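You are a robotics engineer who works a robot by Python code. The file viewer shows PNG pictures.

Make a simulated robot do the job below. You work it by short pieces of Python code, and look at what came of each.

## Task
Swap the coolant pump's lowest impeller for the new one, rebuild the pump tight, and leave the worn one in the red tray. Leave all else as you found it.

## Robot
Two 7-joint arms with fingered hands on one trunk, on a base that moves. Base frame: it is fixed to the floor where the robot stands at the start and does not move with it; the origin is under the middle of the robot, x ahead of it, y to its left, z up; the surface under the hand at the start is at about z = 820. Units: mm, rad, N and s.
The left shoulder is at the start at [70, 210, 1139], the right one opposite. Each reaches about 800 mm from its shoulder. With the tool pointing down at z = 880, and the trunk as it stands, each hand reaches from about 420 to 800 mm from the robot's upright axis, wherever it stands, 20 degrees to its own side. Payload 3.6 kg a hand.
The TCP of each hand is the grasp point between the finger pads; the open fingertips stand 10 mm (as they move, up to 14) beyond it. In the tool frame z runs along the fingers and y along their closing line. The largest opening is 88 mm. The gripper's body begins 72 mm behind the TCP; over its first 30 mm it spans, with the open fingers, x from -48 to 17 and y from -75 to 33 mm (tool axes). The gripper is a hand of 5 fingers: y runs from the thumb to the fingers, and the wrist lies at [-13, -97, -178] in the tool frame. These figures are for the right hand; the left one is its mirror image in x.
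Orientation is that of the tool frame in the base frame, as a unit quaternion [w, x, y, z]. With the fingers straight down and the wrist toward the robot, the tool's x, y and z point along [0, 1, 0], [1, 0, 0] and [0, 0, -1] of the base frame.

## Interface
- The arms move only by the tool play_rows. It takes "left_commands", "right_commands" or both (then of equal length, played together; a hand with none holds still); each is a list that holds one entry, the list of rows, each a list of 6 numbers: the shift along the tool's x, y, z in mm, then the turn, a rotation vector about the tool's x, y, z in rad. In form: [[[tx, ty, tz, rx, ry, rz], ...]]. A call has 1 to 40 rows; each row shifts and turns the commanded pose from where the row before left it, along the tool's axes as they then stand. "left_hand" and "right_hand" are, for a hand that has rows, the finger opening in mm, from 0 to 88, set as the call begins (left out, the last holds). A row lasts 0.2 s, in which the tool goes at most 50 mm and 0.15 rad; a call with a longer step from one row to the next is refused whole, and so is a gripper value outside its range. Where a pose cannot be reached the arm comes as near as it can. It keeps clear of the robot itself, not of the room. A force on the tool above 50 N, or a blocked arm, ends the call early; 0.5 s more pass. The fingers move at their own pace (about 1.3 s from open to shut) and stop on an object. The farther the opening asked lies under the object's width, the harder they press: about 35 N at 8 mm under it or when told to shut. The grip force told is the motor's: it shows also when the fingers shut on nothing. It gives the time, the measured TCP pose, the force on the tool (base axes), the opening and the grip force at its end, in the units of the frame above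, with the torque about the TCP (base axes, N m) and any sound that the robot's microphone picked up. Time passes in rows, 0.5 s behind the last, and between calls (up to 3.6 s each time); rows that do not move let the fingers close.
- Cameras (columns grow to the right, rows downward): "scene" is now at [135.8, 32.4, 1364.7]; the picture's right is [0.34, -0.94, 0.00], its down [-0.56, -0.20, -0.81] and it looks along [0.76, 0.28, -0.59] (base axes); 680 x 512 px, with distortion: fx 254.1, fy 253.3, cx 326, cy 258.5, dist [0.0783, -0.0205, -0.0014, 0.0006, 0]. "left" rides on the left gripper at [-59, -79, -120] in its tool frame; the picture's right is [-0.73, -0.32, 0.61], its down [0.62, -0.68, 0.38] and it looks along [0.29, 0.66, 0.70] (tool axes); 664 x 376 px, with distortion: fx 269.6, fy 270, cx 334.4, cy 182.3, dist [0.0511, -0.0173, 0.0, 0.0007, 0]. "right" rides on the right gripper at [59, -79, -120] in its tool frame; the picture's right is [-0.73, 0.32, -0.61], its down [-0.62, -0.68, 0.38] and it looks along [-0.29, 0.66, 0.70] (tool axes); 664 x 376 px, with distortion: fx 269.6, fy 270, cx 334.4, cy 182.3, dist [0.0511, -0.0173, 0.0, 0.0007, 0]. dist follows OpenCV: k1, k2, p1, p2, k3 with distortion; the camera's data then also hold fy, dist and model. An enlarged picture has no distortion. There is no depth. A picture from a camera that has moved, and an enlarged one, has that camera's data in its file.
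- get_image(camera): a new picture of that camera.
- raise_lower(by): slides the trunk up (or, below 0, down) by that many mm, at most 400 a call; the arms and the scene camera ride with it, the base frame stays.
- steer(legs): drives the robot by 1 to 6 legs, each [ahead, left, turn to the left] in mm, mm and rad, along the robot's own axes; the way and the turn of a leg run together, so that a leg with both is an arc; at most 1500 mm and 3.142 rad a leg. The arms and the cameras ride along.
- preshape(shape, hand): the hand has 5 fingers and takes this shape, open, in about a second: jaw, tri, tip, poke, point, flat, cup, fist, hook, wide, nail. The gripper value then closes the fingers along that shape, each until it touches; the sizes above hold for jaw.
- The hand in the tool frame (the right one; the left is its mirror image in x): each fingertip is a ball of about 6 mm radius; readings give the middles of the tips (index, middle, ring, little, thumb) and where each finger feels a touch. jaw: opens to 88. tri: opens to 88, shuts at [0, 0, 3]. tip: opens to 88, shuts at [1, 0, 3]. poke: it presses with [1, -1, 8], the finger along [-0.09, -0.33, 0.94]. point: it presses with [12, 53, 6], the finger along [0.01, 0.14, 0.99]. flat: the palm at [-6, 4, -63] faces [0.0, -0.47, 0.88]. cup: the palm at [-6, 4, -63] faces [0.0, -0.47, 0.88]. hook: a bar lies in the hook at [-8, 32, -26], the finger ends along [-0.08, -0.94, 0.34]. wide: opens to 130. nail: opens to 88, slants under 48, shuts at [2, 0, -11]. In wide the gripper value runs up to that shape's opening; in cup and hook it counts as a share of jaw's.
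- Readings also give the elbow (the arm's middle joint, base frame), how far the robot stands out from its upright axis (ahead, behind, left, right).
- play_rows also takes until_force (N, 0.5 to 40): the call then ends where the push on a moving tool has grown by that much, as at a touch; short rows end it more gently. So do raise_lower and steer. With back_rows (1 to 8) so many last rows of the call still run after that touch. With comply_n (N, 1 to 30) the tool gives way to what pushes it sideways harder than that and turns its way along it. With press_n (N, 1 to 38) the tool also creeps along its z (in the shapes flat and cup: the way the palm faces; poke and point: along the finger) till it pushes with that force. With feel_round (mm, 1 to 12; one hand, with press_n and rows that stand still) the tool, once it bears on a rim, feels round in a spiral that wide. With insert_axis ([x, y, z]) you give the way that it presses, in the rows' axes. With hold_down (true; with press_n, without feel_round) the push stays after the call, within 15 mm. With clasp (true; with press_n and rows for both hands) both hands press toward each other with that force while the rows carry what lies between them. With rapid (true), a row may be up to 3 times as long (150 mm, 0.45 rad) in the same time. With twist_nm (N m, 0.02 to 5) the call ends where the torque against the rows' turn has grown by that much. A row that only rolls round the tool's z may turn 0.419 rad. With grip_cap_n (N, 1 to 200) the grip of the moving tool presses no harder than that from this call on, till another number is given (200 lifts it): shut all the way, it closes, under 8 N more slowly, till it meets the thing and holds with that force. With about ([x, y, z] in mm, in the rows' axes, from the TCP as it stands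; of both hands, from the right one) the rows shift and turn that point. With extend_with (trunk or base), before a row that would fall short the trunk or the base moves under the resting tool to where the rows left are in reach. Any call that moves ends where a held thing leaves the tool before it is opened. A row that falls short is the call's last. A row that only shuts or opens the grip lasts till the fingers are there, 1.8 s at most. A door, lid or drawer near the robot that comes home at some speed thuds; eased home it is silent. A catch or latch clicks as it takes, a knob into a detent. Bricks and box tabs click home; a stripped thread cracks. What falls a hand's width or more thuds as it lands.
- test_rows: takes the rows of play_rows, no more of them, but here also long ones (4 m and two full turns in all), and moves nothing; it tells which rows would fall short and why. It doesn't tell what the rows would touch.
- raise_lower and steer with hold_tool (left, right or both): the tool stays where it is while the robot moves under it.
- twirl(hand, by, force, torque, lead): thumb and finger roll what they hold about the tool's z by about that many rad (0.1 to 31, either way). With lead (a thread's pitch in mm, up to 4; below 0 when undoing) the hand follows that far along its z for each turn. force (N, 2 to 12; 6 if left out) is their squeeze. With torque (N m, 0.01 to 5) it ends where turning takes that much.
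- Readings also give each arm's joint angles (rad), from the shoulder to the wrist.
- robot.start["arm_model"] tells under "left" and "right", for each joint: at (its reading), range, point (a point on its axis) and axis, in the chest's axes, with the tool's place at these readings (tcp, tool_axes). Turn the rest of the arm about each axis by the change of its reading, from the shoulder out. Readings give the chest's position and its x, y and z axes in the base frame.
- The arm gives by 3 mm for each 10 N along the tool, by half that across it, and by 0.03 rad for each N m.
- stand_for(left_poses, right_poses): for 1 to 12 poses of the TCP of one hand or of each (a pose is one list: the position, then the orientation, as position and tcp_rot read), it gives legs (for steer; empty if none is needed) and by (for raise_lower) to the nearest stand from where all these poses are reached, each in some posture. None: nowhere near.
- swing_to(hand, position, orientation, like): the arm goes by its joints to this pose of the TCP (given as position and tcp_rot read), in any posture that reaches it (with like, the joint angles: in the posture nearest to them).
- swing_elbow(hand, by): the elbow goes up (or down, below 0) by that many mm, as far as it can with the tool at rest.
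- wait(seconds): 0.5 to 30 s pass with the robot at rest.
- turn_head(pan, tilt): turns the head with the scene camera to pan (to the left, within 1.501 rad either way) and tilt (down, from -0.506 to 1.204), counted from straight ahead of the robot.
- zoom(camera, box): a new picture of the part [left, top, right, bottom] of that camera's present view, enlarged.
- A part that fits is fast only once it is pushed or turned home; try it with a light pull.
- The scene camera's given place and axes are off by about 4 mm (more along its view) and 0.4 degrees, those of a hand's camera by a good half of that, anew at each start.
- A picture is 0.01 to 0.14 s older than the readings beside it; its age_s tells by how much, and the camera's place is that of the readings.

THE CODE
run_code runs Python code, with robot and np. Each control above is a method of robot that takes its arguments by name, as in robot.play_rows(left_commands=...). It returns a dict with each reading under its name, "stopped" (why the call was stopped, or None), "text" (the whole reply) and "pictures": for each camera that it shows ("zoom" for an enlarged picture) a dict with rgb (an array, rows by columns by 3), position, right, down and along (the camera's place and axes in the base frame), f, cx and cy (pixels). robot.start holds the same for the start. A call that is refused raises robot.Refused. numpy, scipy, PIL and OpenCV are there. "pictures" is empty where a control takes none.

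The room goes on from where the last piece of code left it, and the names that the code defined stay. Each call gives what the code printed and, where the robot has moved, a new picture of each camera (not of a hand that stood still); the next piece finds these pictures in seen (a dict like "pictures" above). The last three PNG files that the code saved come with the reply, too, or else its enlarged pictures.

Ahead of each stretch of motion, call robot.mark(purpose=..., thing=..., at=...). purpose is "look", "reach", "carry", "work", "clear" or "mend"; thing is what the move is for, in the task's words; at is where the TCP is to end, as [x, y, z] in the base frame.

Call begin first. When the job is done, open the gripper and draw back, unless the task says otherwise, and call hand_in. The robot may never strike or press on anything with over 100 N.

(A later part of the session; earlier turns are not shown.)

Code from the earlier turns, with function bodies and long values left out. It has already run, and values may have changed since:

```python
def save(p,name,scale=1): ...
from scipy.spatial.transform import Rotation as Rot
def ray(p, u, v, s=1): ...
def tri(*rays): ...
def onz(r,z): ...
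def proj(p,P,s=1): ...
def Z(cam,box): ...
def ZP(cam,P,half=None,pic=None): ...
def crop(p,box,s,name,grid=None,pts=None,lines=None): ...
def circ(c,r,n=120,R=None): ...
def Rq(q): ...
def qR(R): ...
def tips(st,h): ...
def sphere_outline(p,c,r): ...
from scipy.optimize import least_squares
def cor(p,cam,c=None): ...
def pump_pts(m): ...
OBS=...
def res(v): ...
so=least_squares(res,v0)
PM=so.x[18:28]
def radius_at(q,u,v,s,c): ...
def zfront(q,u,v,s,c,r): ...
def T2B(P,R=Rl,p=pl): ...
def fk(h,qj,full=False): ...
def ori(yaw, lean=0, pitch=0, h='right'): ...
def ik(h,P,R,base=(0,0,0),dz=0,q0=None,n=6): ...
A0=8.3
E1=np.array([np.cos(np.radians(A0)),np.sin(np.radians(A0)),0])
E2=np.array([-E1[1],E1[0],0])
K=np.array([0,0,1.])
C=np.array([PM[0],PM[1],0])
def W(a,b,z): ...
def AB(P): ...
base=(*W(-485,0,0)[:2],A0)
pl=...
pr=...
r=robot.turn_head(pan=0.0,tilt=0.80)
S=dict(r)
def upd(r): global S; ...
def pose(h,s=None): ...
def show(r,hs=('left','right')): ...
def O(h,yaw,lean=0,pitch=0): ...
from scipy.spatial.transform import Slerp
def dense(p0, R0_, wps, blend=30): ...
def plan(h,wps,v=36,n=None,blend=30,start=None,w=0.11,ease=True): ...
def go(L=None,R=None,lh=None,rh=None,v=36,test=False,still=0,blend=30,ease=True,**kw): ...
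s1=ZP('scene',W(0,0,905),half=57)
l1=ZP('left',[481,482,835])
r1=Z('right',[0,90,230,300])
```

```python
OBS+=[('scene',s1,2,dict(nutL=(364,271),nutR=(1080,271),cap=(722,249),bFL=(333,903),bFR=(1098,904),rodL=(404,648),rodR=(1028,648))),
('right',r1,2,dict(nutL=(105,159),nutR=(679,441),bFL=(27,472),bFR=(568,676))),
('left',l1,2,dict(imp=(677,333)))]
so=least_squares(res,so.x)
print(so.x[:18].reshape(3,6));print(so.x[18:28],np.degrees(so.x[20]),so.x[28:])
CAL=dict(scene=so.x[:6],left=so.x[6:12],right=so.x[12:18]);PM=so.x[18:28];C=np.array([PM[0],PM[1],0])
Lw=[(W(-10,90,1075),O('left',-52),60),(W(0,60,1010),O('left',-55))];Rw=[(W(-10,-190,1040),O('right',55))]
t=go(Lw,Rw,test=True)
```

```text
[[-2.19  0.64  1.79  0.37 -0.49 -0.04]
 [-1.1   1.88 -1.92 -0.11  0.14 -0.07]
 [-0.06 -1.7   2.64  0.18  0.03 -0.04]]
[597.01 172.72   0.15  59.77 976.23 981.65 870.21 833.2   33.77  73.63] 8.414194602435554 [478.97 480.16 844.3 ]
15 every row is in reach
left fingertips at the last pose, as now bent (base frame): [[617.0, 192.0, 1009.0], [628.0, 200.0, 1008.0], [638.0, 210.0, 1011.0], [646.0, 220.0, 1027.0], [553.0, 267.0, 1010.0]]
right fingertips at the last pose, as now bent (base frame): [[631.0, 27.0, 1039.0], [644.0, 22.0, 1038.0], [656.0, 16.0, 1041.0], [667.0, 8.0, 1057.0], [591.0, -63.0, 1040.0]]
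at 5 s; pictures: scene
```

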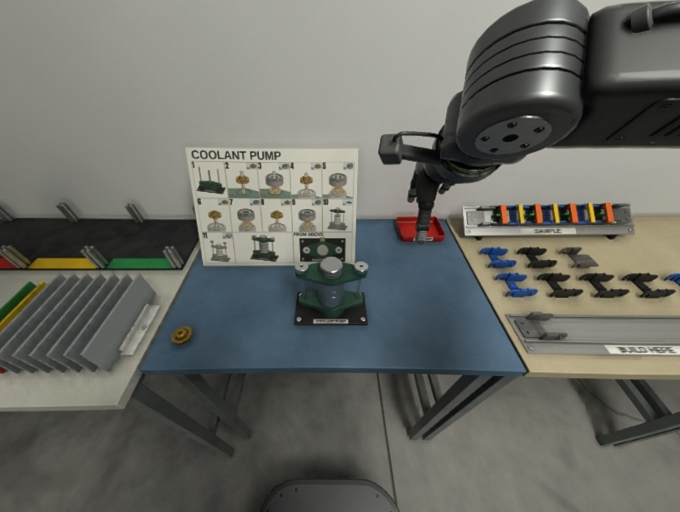

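```python
robot.mark(purpose='reach',thing='left thumb nut',at=W(0,60,1010).tolist())
upd(robot.preshape(shape='tip',hand='left'))
upd(robot.preshape(shape='tri',hand='right'));show(S)
r=go(Lw,Rw,lh=42,rh=62,still=1)
```

```text
t 6.8 stopped: None
left pos [ 410.3  596.  1135.9] ab [-123.65  445.8  1135.9 ] yaw 0.05 vert_in_tool [-0.07 -0.09] F [0.5, -0.2, 0.1] T [0.0, -0.02, -0.02] w 87.1 gf 0.0 tip
    left_fingertips [[-0.1, 48.4, 1.8], [7.6, -2.4, -39.1], [20.9, -5.9, -46.0], [31.0, -6.7, -52.3], [0.0, -50.8, 1.2]]
    left_joint angles [0.813, 2.176, -0.534, 2.072, 2.005, -1.04, 0.164]
right pos [ 584.3   44.4 1118.7] ab [ -31.1  -125.14 1118.7 ] yaw -8.3 vert_in_tool [-0.08  0.08] F [0.8, -0.3, -0.1] T [-0.02, 0.0, 0.02] w 86.6 gf 0.1 tri
    right_fingertips [[7.2, 48.7, 2.1], [-7.1, 50.1, 3.3], [-21.0, -6.5, -42.3], [-31.3, -6.6, -46.5], [0.0, -49.4, 0.8]]
    right_joint angles [2.377, 0.756, -1.897, 2.169, 1.534, -1.412, 1.515]
t 11.0 stopped: None
  > left joints allow a turn about the tool's z of: [0.873, -0.873]
  > right joints allow a turn about the tool's z of: [2.443, -1.222]
left pos [ 586.4  231.1 1011.1] ab [  -2.07   59.3  1011.1 ] yaw -54.87 vert_in_tool [-0.28 -0.23] F [-0.1, -0.8, -1.0] T [-0.01, -0.03, -0.01] w 40.4 gf 0.1 tip
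    left_fingertips [[-0.2, 26.5, 4.3], [6.5, -3.4, -40.2], [21.6, -5.7, -46.9], [31.0, -6.7, -52.3], [0.1, -28.1, 1.4]]
    left_joint angles [-0.874, 2.505, 0.892, 2.011, 1.847, -0.539, 0.244]
right pos [ 612.6  -18.4 1040.7] ab [ -12.16 -191.37 1040.7 ] yaw 54.88 vert_in_tool [-0.08  0.14] F [0.4, -0.1, 0.0] T [-0.01, 0.01, -0.04] w 59.8 gf 0.1 tri
    right_fingertips [[6.8, 37.0, 3.6], [-6.9, 36.8, 3.0], [-21.3, -6.1, -45.8], [-31.6, -7.3, -52.8], [0.0, -37.0, 2.0]]
    right_joint angles [2.115, 1.147, -1.951, 2.028, 1.904, -0.939, -0.147]
at 11 s; pictures: scene, right, left
```

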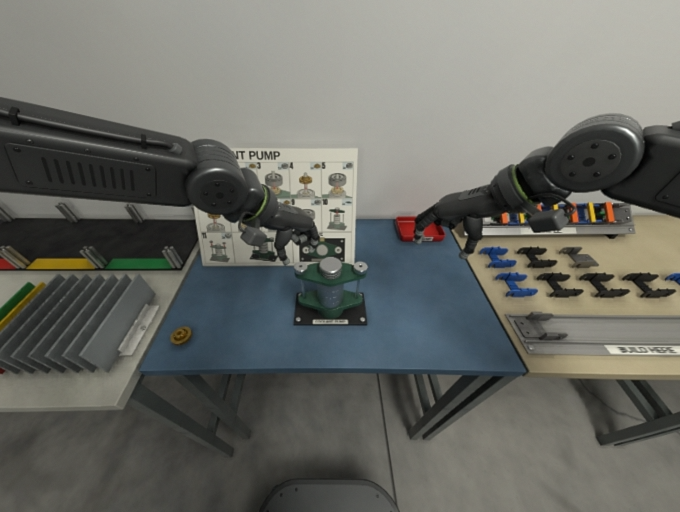

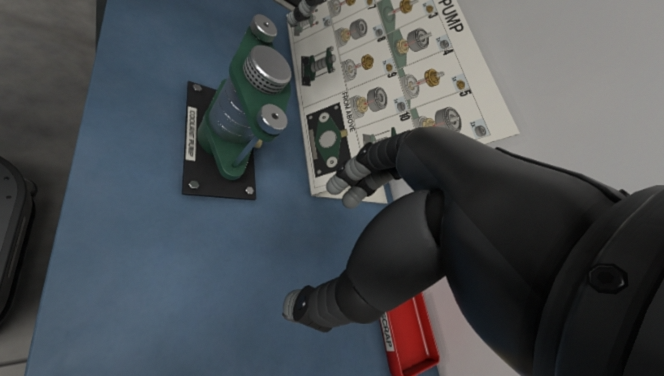

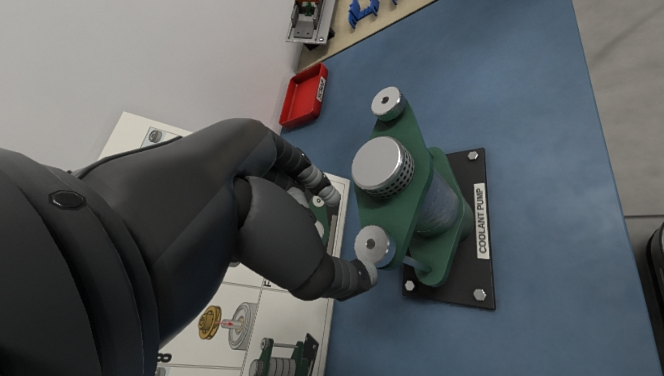

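```python
print(S['left_elbow'],S['right_elbow'],S['chest position'])
l2=Z('left',[300,75,540,315]);save(l2,'a.png',2.4)
r2=Z('right',[160,5,370,205]);save(r2,'b.png',2.4)
s2=ZP('scene',W(0,50,1010),half=57);save(s2,'c.png',2)
for nm,p,cam in (('l2',l2,'left'),('r2',r2,'right')):
    print(nm,{k:proj(cor(p,cam),v_,2.4)[0].round(0) for k,v_ in pump_pts(PM).items()})
```

```text
[344.1, 520.8, 1290.2] [394.0, -338.6, 1207.5] [125.2, 106.3, 1138.4]
l2 {'nutL': array([613., 640.]), 'nutR': array([670.,  92.]), 'cap': array([631., 324.]), 'rodL': array([832., 735.]), 'rodR': array([842., 309.]), 'bFL': array([1020.,  828.]), 'bFR': array([999., 304.]), 'bBL': array([761., 796.]), 'bBR': array([783., 339.])}
r2 {'nutL': array([797.,  89.]), 'nutR': array([834., 499.]), 'cap': array([825., 260.]), 'rodL': array([643., 367.]), 'rodR': array([650., 723.]), 'bFL': array([489., 371.]), 'bFR': array([472., 811.]), 'bBL': array([704., 437.]), 'bBR': array([722., 837.])}
at 11 s; pictures: a.png, b.png, c.png
```

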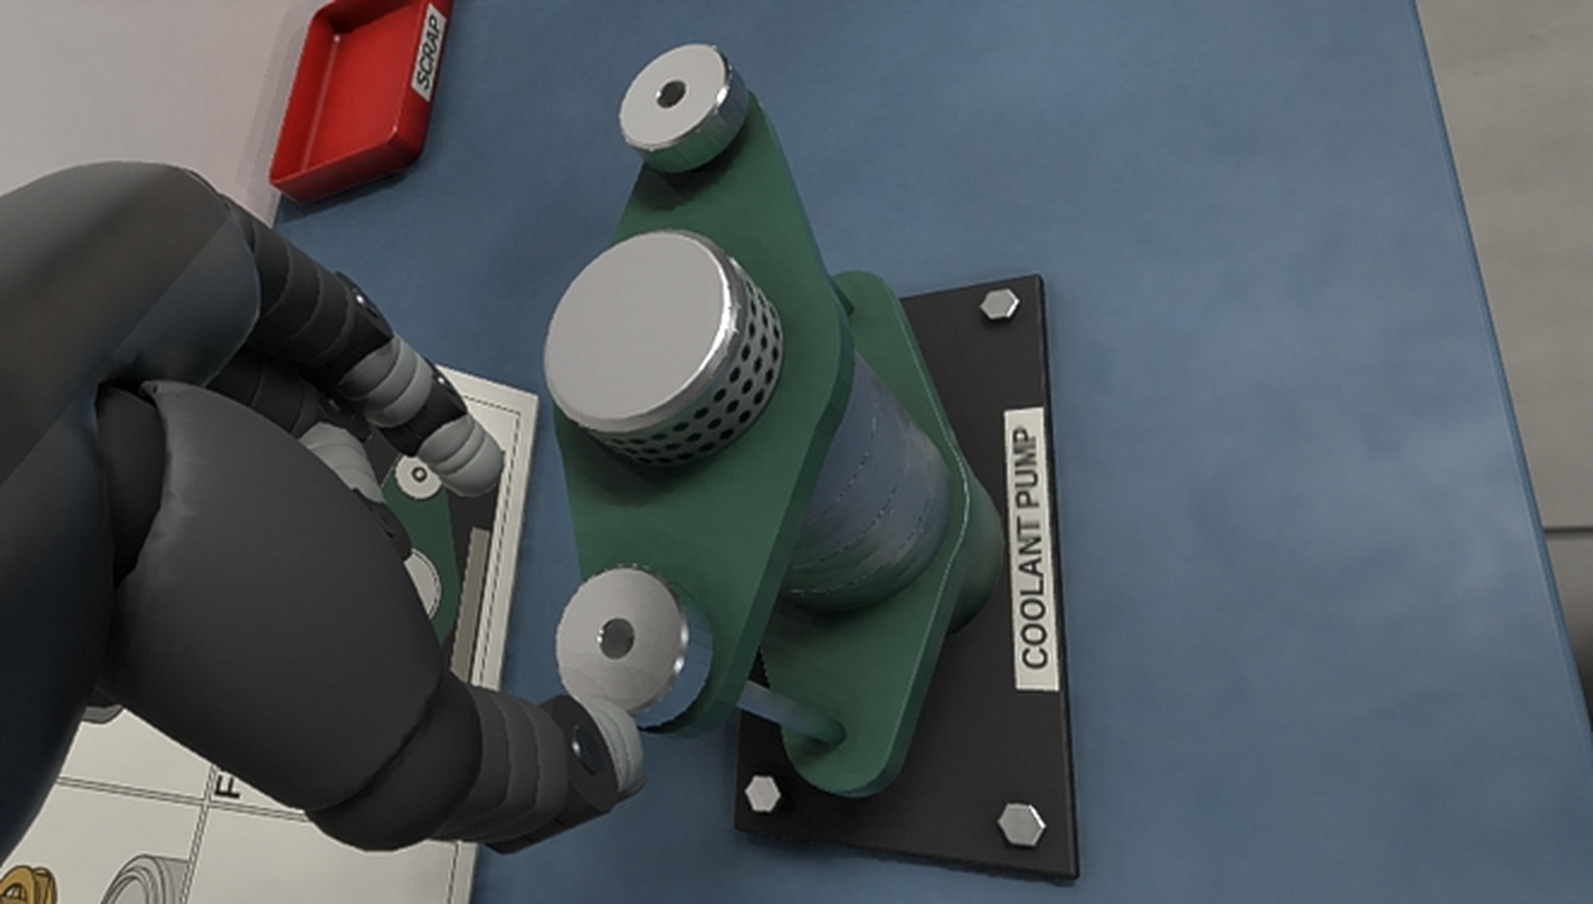

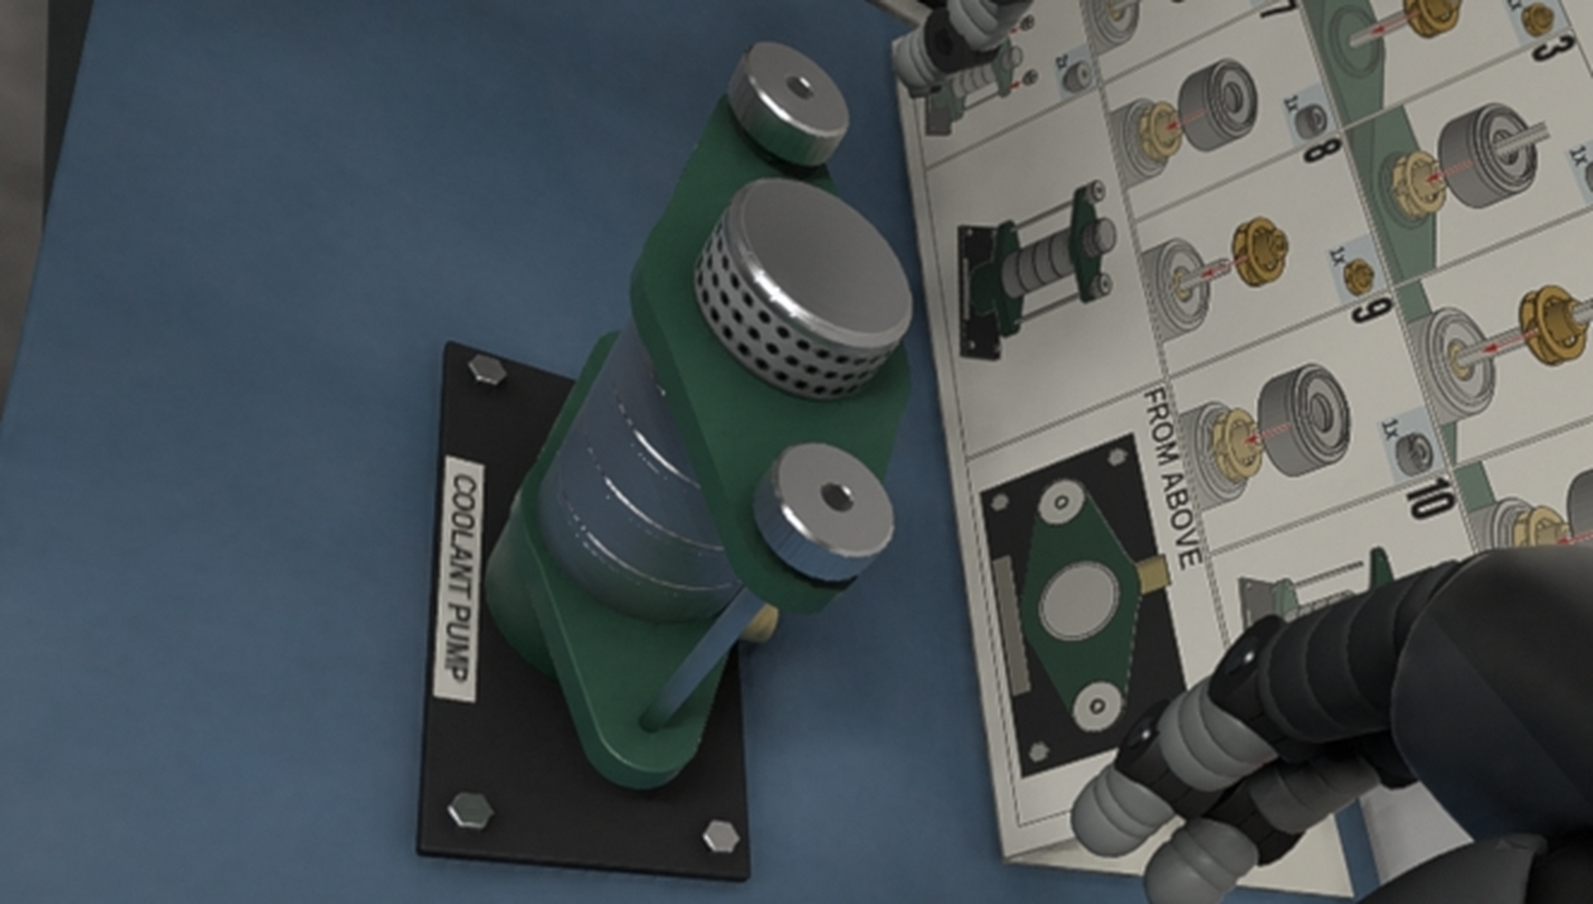

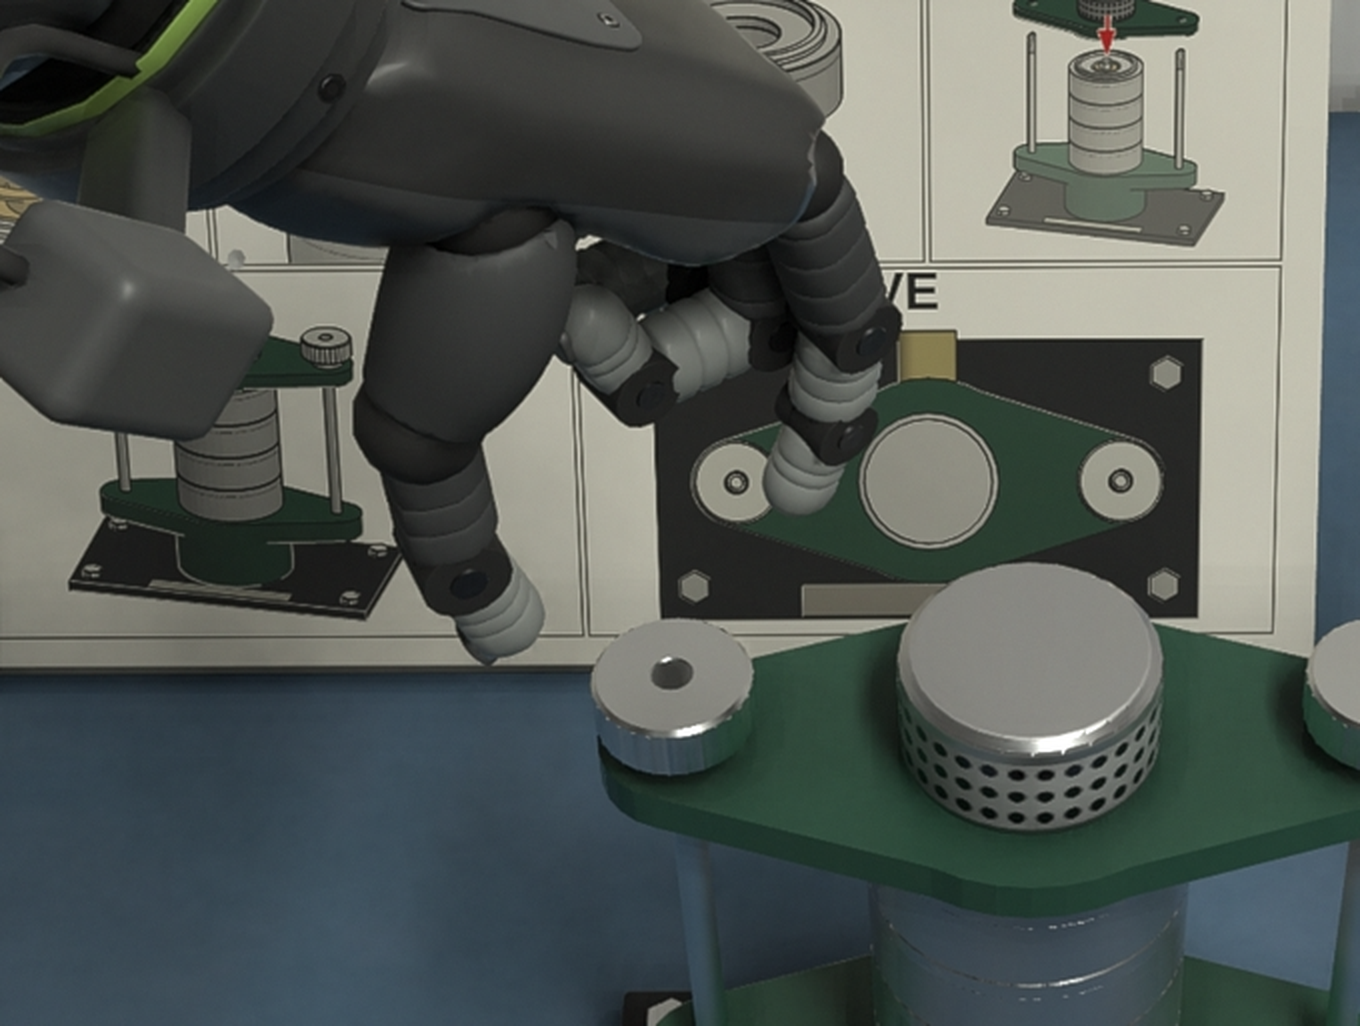

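```python
OBS+=[('left',l2,2.4,dict(nutL=(616,638),nutR=(670,93),cap=(633,325),rodL=(831,733),bFL=(1019,824),bFR=(997,304),bBL=(760,792))),
('right',r2,2.4,dict(nutL=(800,86),nutR=(837,496),cap=(826,257),rodR=(653,720),bFL=(488,369),bFR=(470,809),bBR=(722,835))),
('scene',s2,2,dict(nutL=(671,673),cap=(1029,651)))]
so=least_squares(res,so.x)
print(so.x[:18].reshape(3,6));print(so.x[18:28],np.degrees(so.x[20]),so.x[28:]);print(np.abs(so.fun).max(),so.fun.std())
print(np.sqrt(np.diag(np.linalg.inv(so.jac.T@so.jac))))
CAL=dict(scene=so.x[:6],left=so.x[6:12],right=so.x[12:18]);PM=so.x[18:28];C=np.array([PM[0],PM[1],0])
def tst(h,wps):
    rows=plan(h,wps,v=48,w=0.14,ease=False)
    if len(rows)>40: rows=plan(h,wps,n=40,ease=False)
    t=robot.test_rows(**{h+'_commands':[rows]});print(len(rows),t['text'].split('\n'+h+' fingertips')[0])
tst('left',[(W(0,60,974),O('left',-55))])
tst('left',[(W(0,-60,1010),O('left',-55)),(W(0,-60,974),O('left',-55))])
tst('left',[(W(0,0,1000),O('left',-68,20)),(W(0,0,887),O('left',-68,20))])
tst('left',[(W(-40,160,1000),O('left',-55)),(W(-70,170,835),O('left',-55))])
tst('left',[(W(-40,160,1000),O('left',-55)),(W(-70,320,838),O('left',-55,20))])
```

```text
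[[-1.29  0.72  1.68  0.39 -0.56 -0.07]
 [-1.32  1.06 -3.53 -0.23  0.15 -0.09]
 [-0.3  -1.77  2.87  0.17  0.01 -0.13]]
[596.54 172.45   0.15  59.64 976.87 982.15 871.14 834.    33.81  73.47] 8.472704675641904 [478.28 479.65 845.01]
2.627083034347497 0.6388013125252103
[0.78 0.83 0.71 0.09 0.07 0.06 0.49 0.52 0.62 0.08 0.07 0.05 0.51 0.52 0.64 0.09 0.08 0.08 0.27 0.26 0.   0.1  0.67 0.68 0.81 0.82 0.13 0.12 0.59 0.42 0.94]
1 every row is in reach
4 left hand would fall short: row 2, 3, 4 (row 2: joint 1, 2 at its end (1 is at the shoulder); short by 18.0 mm and 0.0 rad; another posture of the arm reaches the last pose; with extend_with the robot looks for a place from which the rows are in reach)
6 left hand would fall short: row 3, 4, 5, 6 (row 3: joint 1, 2 at its end (1 is at the shoulder); short by 7.0 mm and 0.052 rad; another posture of the arm reaches the last pose; with extend_with the robot looks for a place from which the rows are in reach)
6 every row is in reach
7 every row is in reach
at 11 s; pictures: scene
```

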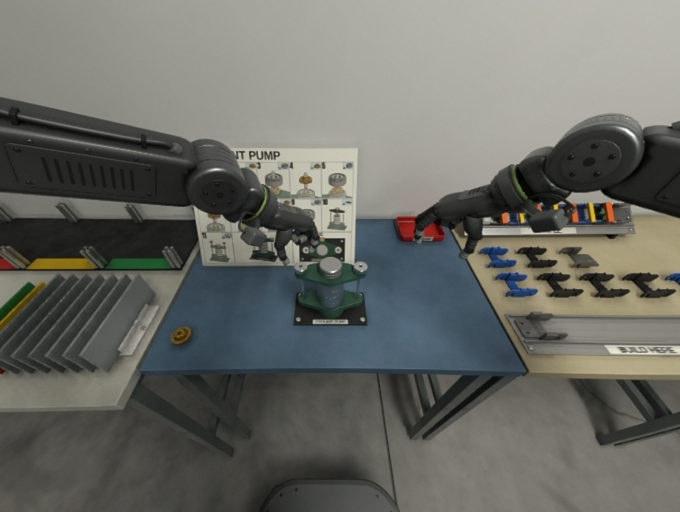

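```python
A0=float(np.degrees(PM[2]));E1=np.array([np.cos(PM[2]),np.sin(PM[2]),0]);E2=np.array([-E1[1],E1[0],0]);RB=PM[3]
Rn=O('left',-55)
tgt=W(0,RB,975)+0.5*Rn[:,1]
robot.mark(purpose='reach',thing='left thumb nut',at=tgt.tolist())
r=go([(tgt,Rn)],v=16,still=1)
def look(cams,P,names='abc',s=1.6,half=None):
    out={}
    for cam,n in zip(cams,names):
        p=ZP(cam,P,half=half);out[cam]=p;save(p,n+'.png',s)
    return out
z=look(['left','scene','right'],W(0,RB,972))
```

```text
t 12.3 stopped: None
  > left joints allow a turn about the tool's z of: [0.0, 0.0]
left pos [588.6 230.2 974.9] ab [  0.65  58.29 974.9 ] yaw -55.15 vert_in_tool [0.21 0.08] F [0.3, -0.7, -0.4] T [-0.02, 0.0, 0.0] w 40.4 gf 0.0 tip
    left_fingertips [[-0.2, 26.5, 4.3], [6.5, -3.4, -40.2], [21.6, -5.7, -46.9], [31.0, -6.7, -52.3], [0.1, -28.1, 1.4]]
    left_joint angles [-0.918, 2.545, 0.819, 2.018, 1.719, -0.436, 0.335]
at 12 s; pictures: scene, left, a.png, b.png, c.png
```

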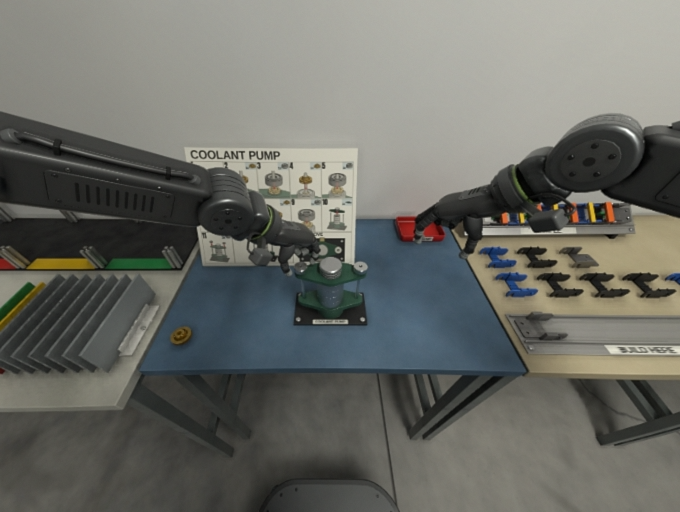

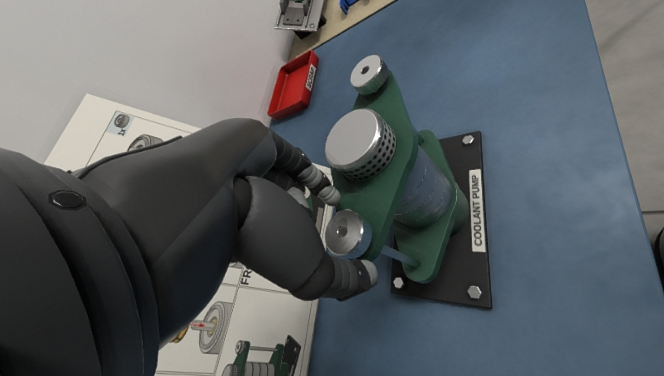

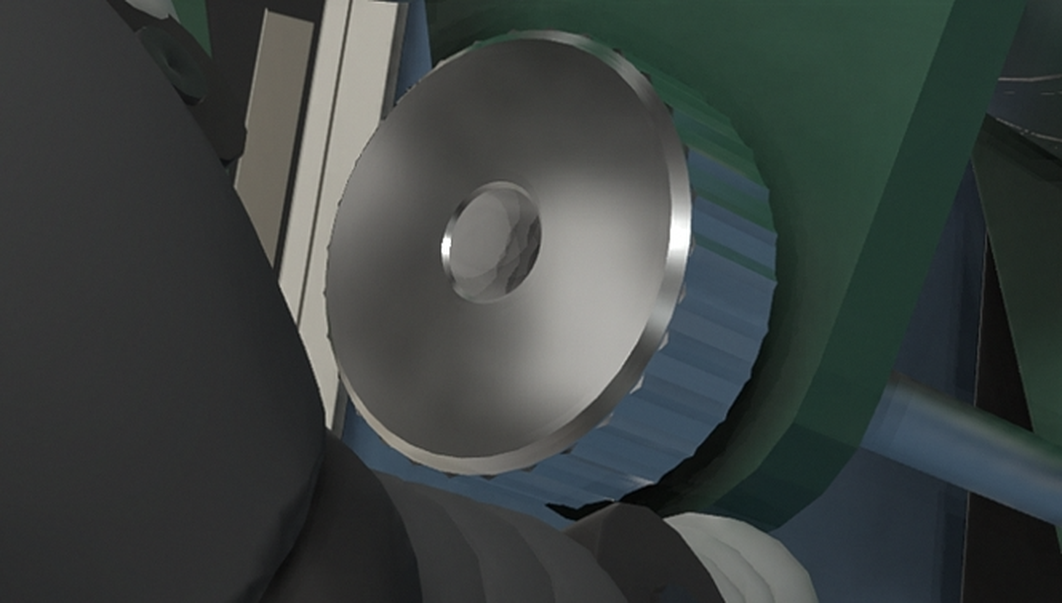

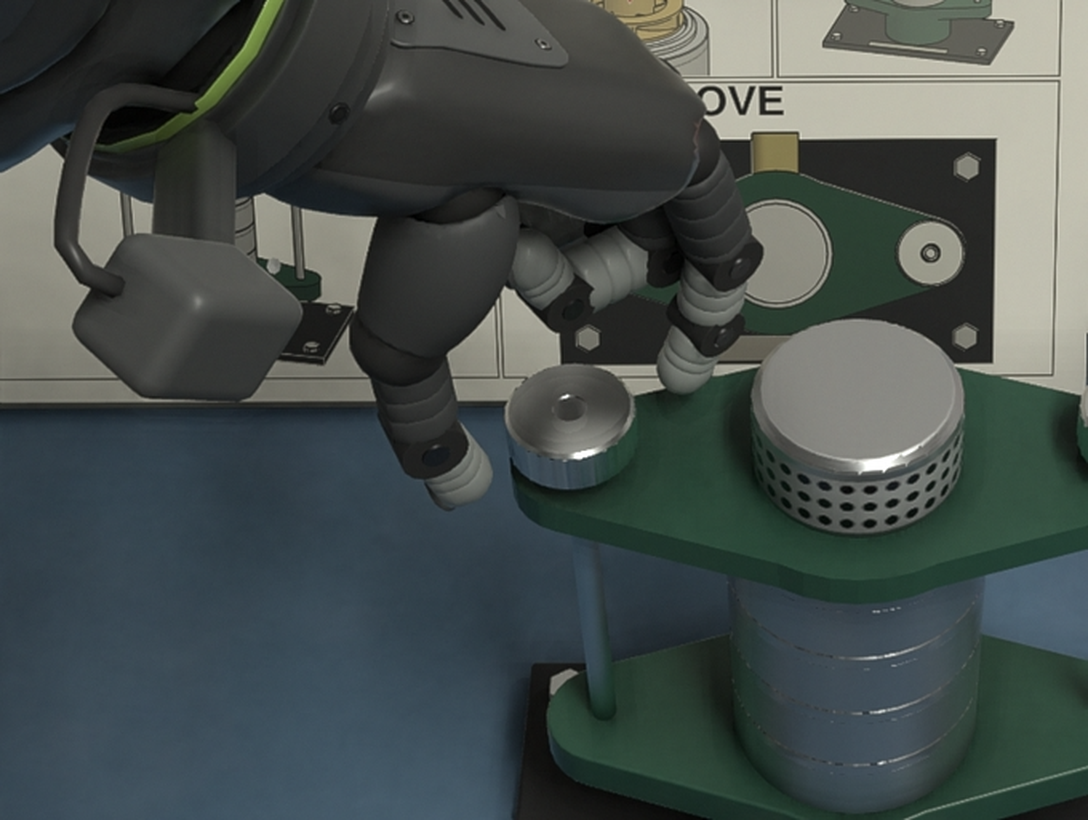

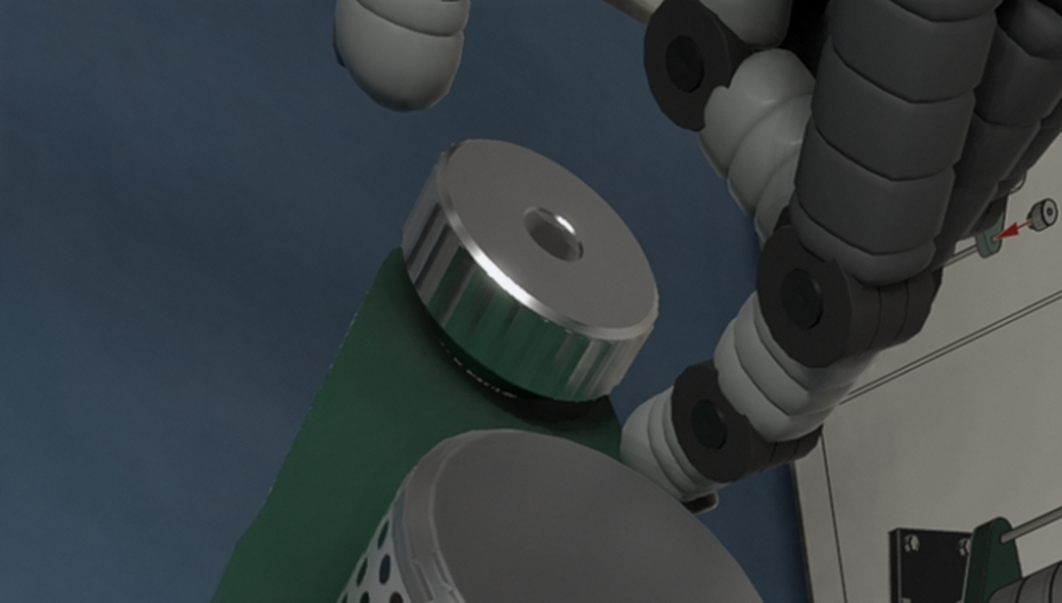

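```python
def TRI(z,s=1.6,**uv):
    P,e=tri(*[ray(cor(z[c],c),*uv[c],s) for c in uv]);return AB(P),e
print(TRI(z,left=(491,241),scene=(568,407),right=(553,233)))
OBS+=[('left',z['left'],1.6,dict(nutL=(491,241))),('right',z['right'],1.6,dict(nutL=(553,233)))]
nutL_tight=z
robot.mark(purpose='work',thing='left thumb nut',at=W(0,RB,977).tolist())
r=upd(robot.twirl(hand='left',by=-12.6,force=12,lead=-1.0));show(r,['left'])
z=look(['left','scene','right'],W(0,RB,972))
```

```text
(array([  0.39,  59.71, 976.79]), array([0.18, 0.2 , 0.06]))
t 15.7 stopped: the wrist has no room to roll
  > fingers rolled: 0.0
  > strokes: 0
  > stopped: the wrist has no room to roll
left pos [589.1 229.  975.3] ab [  0.97  57.03 975.3 ] yaw -54.93 vert_in_tool [ 0.15 -0.06] F [0.1, -1.1, 0.3] T [0.03, 0.02, -0.03] w 21.2 gf 5.5 tip
    left_mean force [-0.55, -1.8, 0.06]
    left_fingertips [[-1.2, 14.6, 2.9], [6.2, -2.1, -48.5], [20.4, -4.4, -55.0], [31.3, -4.7, -59.9], [0.1, -18.6, 3.0]]
    left_touch [[0.3, 12.3, 2.7], None, None, None, [1.3, -15.0, 3.7]]
    left_joint angles [-0.916, 2.548, 0.819, 2.016, 1.717, -0.436, 0.34]
at 16 s; pictures: scene, left, a.png, b.png, c.png
```

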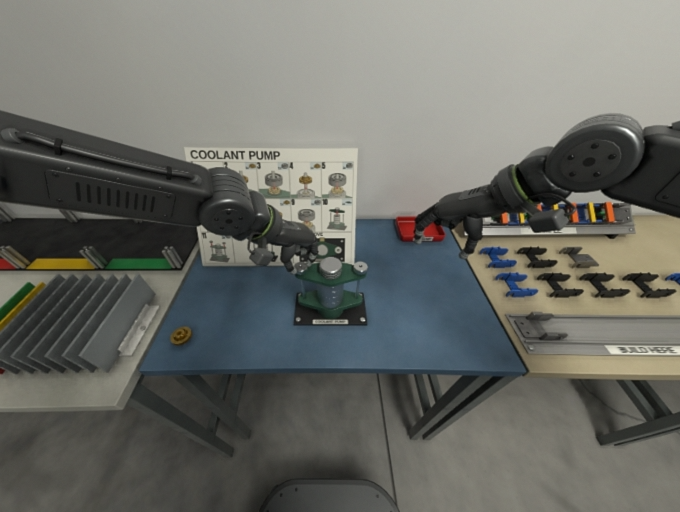

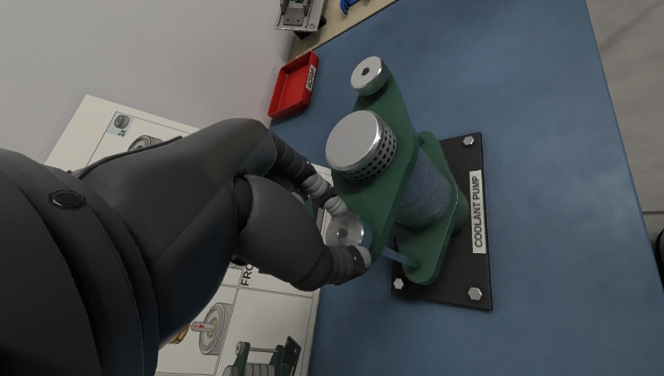

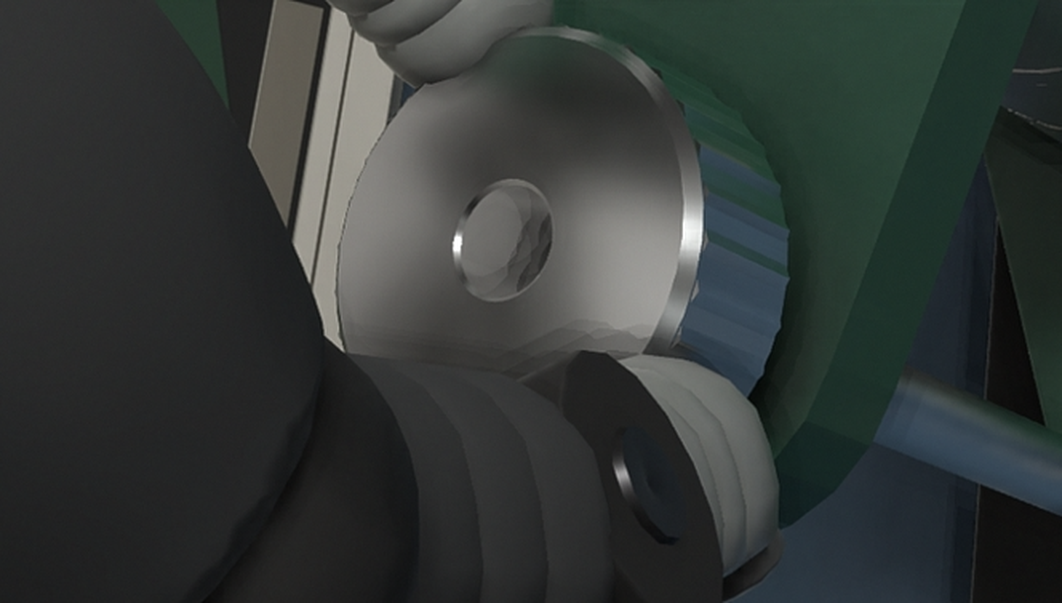

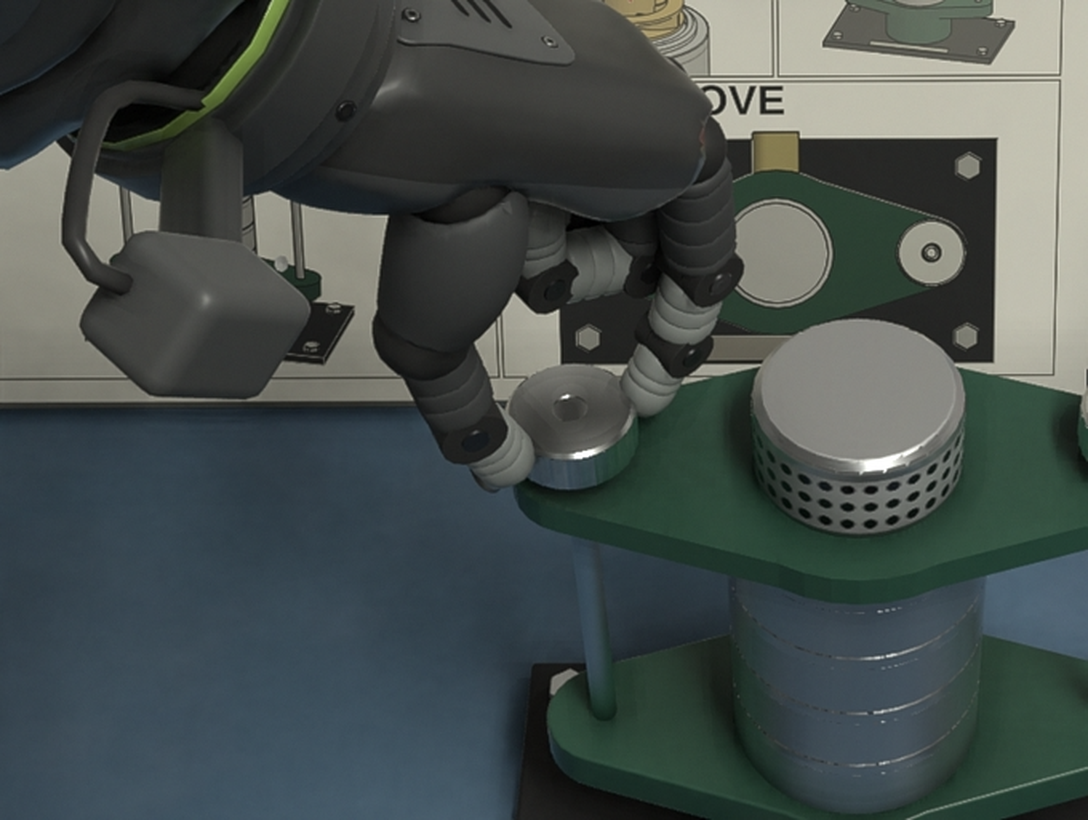

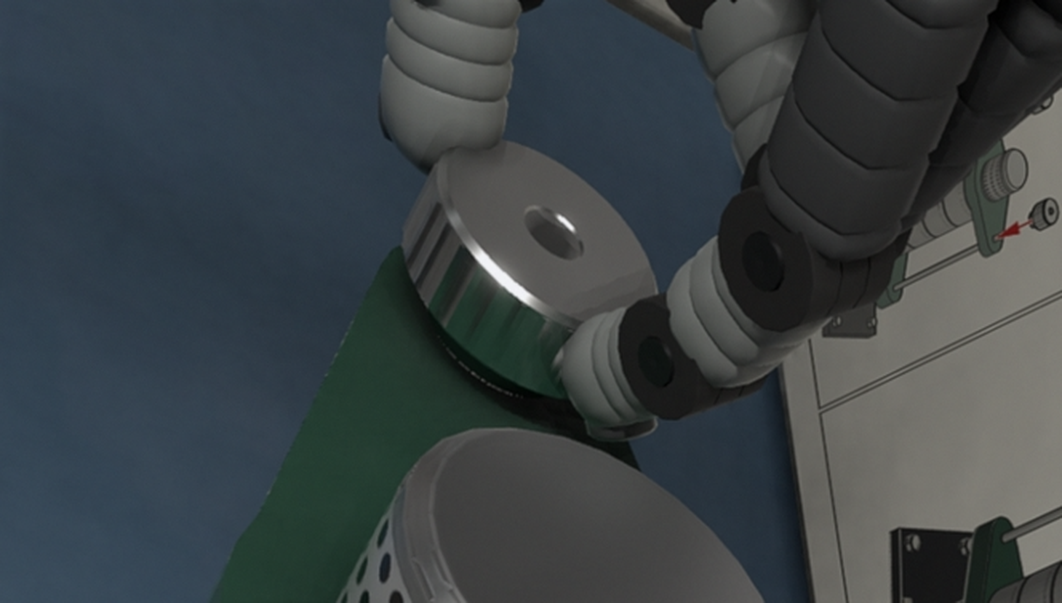

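```python
robot.mark(purpose='mend',thing='left thumb nut',at=pose('left')[0].tolist())
r=upd(robot.swing_elbow(hand='left',by=-30));show(r,['left']);print(r['left_elbow'])
def tturn(h,ang):
    n=int(np.ceil(abs(ang)/0.14));t=robot.test_rows(**{h+'_commands':[[[0,0,0,0,0,ang/n]]*n]});print(ang,n,t['text'].split('\n'+h+' fingertips')[0])
tturn('left',1.4);tturn('left',-1.4)
```

```text
t 16.7 stopped: None
left pos [587.7 227.2 975.2] ab [ -0.68  55.46 975.2 ] yaw -55.04 vert_in_tool [0.28 0.23] F [-2.2, -2.5, 0.0] T [-0.03, 0.04, -0.01] w 15.2 gf 25.8 tip
    left_fingertips [[-2.4, 12.2, 3.4], [6.2, -2.1, -48.5], [20.4, -4.4, -55.0], [31.3, -4.7, -59.9], [0.8, -18.7, 3.1]]
    left_touch [[-1.1, 9.7, 3.6], None, None, None, [1.8, -15.5, 3.9]]
    left_joint angles [-1.035, 2.473, 0.972, 2.019, 1.614, -0.562, 0.372]
[365.6, 525.4, 1253.3]
1.4 10 left hand would fall short: row 7, 8, 9, 10 (row 7: joint 1, 2 at its end (1 is at the shoulder); short by 1.0 mm and 0.14 rad; another posture of the arm reaches the last pose; with extend_with the robot looks for a place from which the rows are in reach)
-1.4 10 left hand would fall short: row 7, 8, 9, 10 (row 7: joint 1, 2 at its end (1 is at the shoulder); short by 2.0 mm and 0.14 rad; another posture of the arm reaches the last pose; with extend_with the robot looks for a place from which the rows are in reach)
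at 17 s; pictures: scene, left
```

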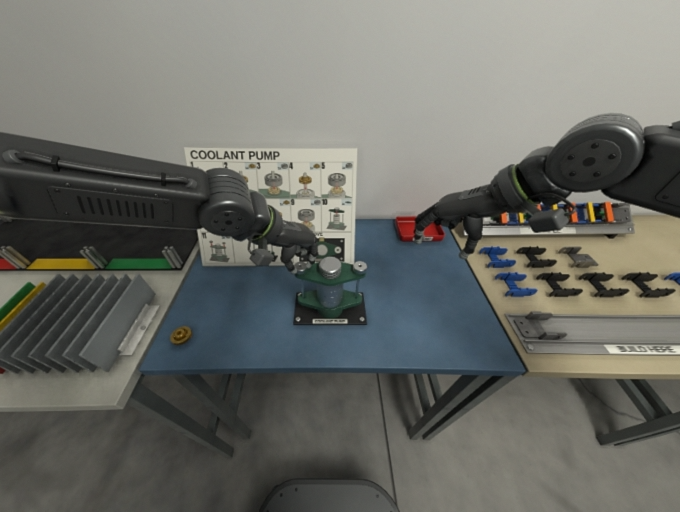

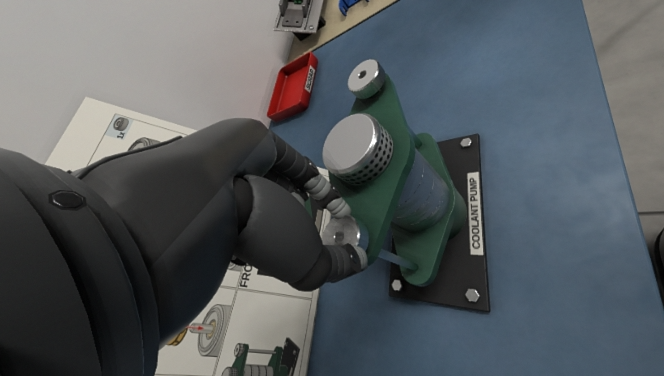

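```python
z=look(['left','scene','right'],W(0,RB,972))
print(r['text'])
```

```text
time: 16.7
left_position: [587.7, 227.2, 975.2]
left_tcp_rot: [0.001, 0.929, 0.37, 0.003]
left_force: [-2.2, -2.5, 0.0]
left_torque: [-0.03, 0.04, -0.01]
left_grip_width: 15.2
left_finger_force: 25.8
left_shape: tip
left_fingertips: [[-2.4, 12.2, 3.4], [6.2, -2.1, -48.5], [20.4, -4.4, -55.0], [31.3, -4.7, -59.9], [0.8, -18.7, 3.1]]
left_touch: [[-1.1, 9.7, 3.6], -, -, -, [1.8, -15.5, 3.9]]
left_joint angles: [-1.035, 2.473, 0.972, 2.019, 1.614, -0.562, 0.372]
left_elbow: [365.6, 525.4, 1253.3]
right_position: [613.0, -20.2, 1040.0]
right_tcp_rot: [0.001, 0.232, 0.973, 0.003]
right_force: [0.2, 0.0, 0.0]
right_torque: [0.02, -0.02, 0.01]
right_grip_width: 59.8
right_finger_force: 0.0
right_shape: tri
right_fingertips: [[6.8, 37.0, 3.6], [-6.9, 36.8, 3.0], [-21.3, -6.1, -45.8], [-31.6, -7.3, -52.8], [0.0, -37.0, 2.0]]
right_joint angles: [2.115, 1.147, -1.951, 2.026, 1.904, -0.939, -0.147]
right_elbow: [394.0, -338.6, 1207.5]
trunk travel left (down, up): [-675.0, 265.0]
robot x, y, heading: [121.6, 106.0, 0.144]
stands out: [533.0, 267.0, 454.0, 552.0]
chest position: [122.3, 103.8, 1137.8]
chest axes: [[0.9896, 0.1436, -0.0016], [-0.1436, 0.9896, 0.0014], [0.0018, -0.0012, 1.0]]
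head pan, tilt: [0.002, 0.799]
at 17 s; pictures: a.png, b.png, c.png
```

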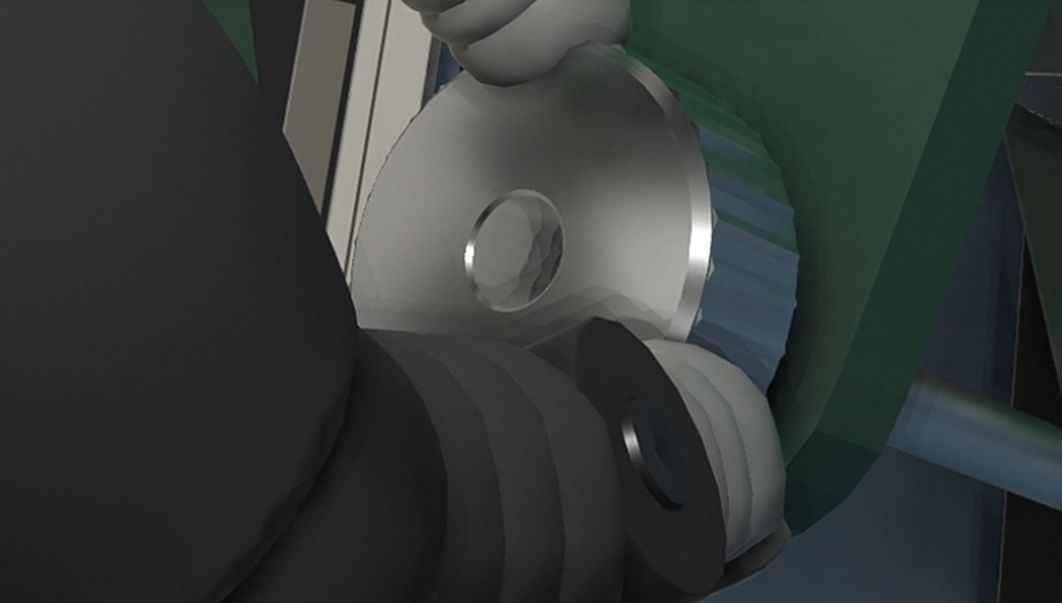

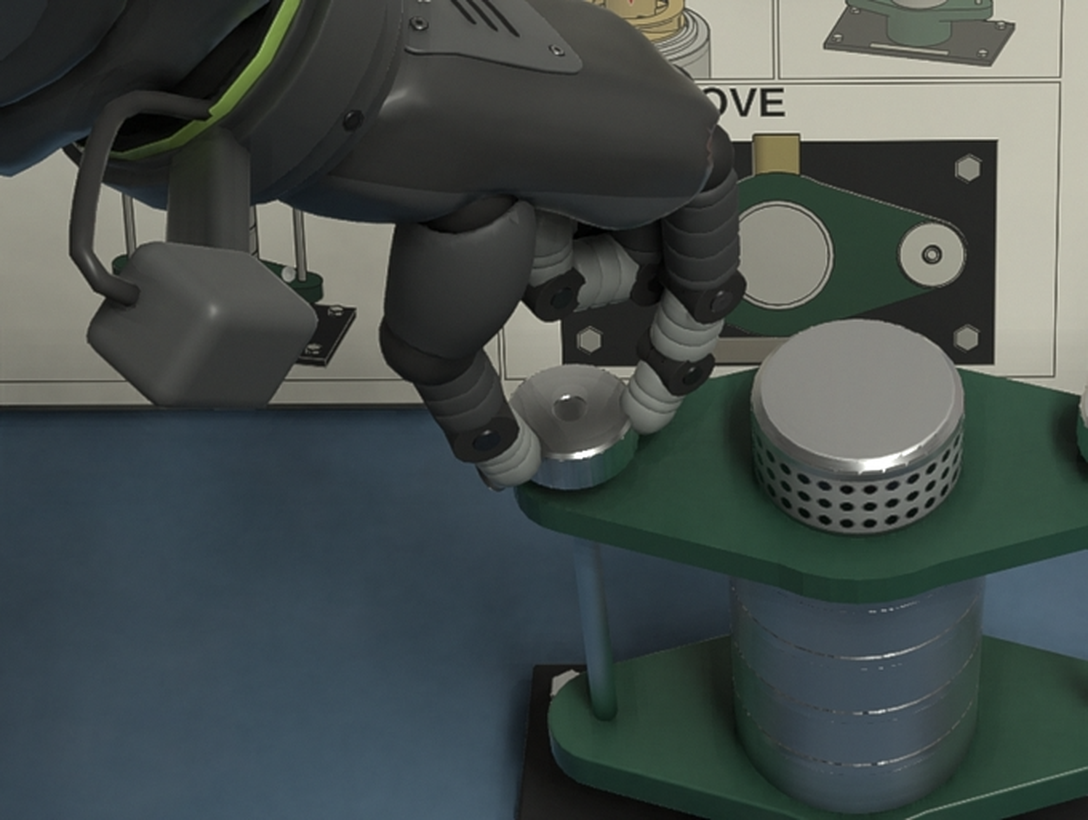

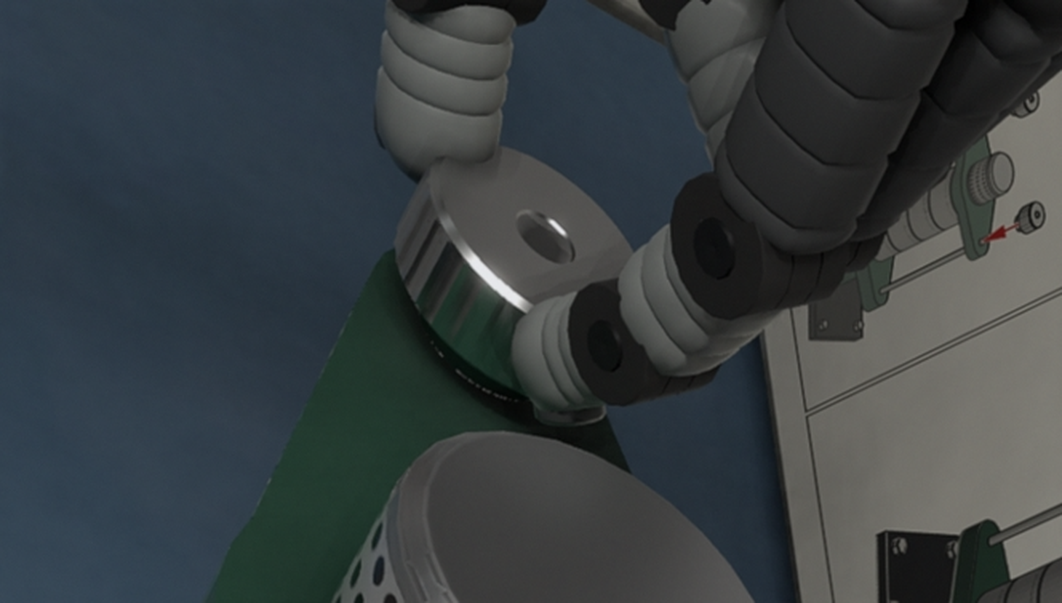

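```python
NL=W(0.3,59.7,0)
tgt=NL+975*K+0.8*Rn[:,1]
robot.mark(purpose='mend',thing='left thumb nut',at=tgt.tolist())
rows=[[0.]*6]*2+plan('left',[(tgt,Rn)],n=2)
r=upd(robot.play_rows(left_commands=[rows],left_hand=34));show(r,['left']);print(r['chest position'])
```

```text
t 18.8 stopped: None
  > left joints allow a turn about the tool's z of: [0.698, -0.698]
left pos [589.9 233.  973.8] ab [  2.35  60.87 973.8 ] yaw -55.04 vert_in_tool [0.17 0.19] F [0.5, -0.2, -0.5] T [-0.01, 0.03, -0.01] w 33.6 gf 0.1 tip
    left_fingertips [[0.1, 22.9, 4.2], [7.7, -3.6, -38.8], [20.8, -5.8, -46.4], [29.5, -6.3, -51.8], [0.0, -23.5, 2.7]]
    left_joint angles [-1.035, 2.463, 0.969, 2.014, 1.63, -0.564, 0.347]
[125.3, 105.9, 1138.0]
at 19 s; pictures: scene, left
```

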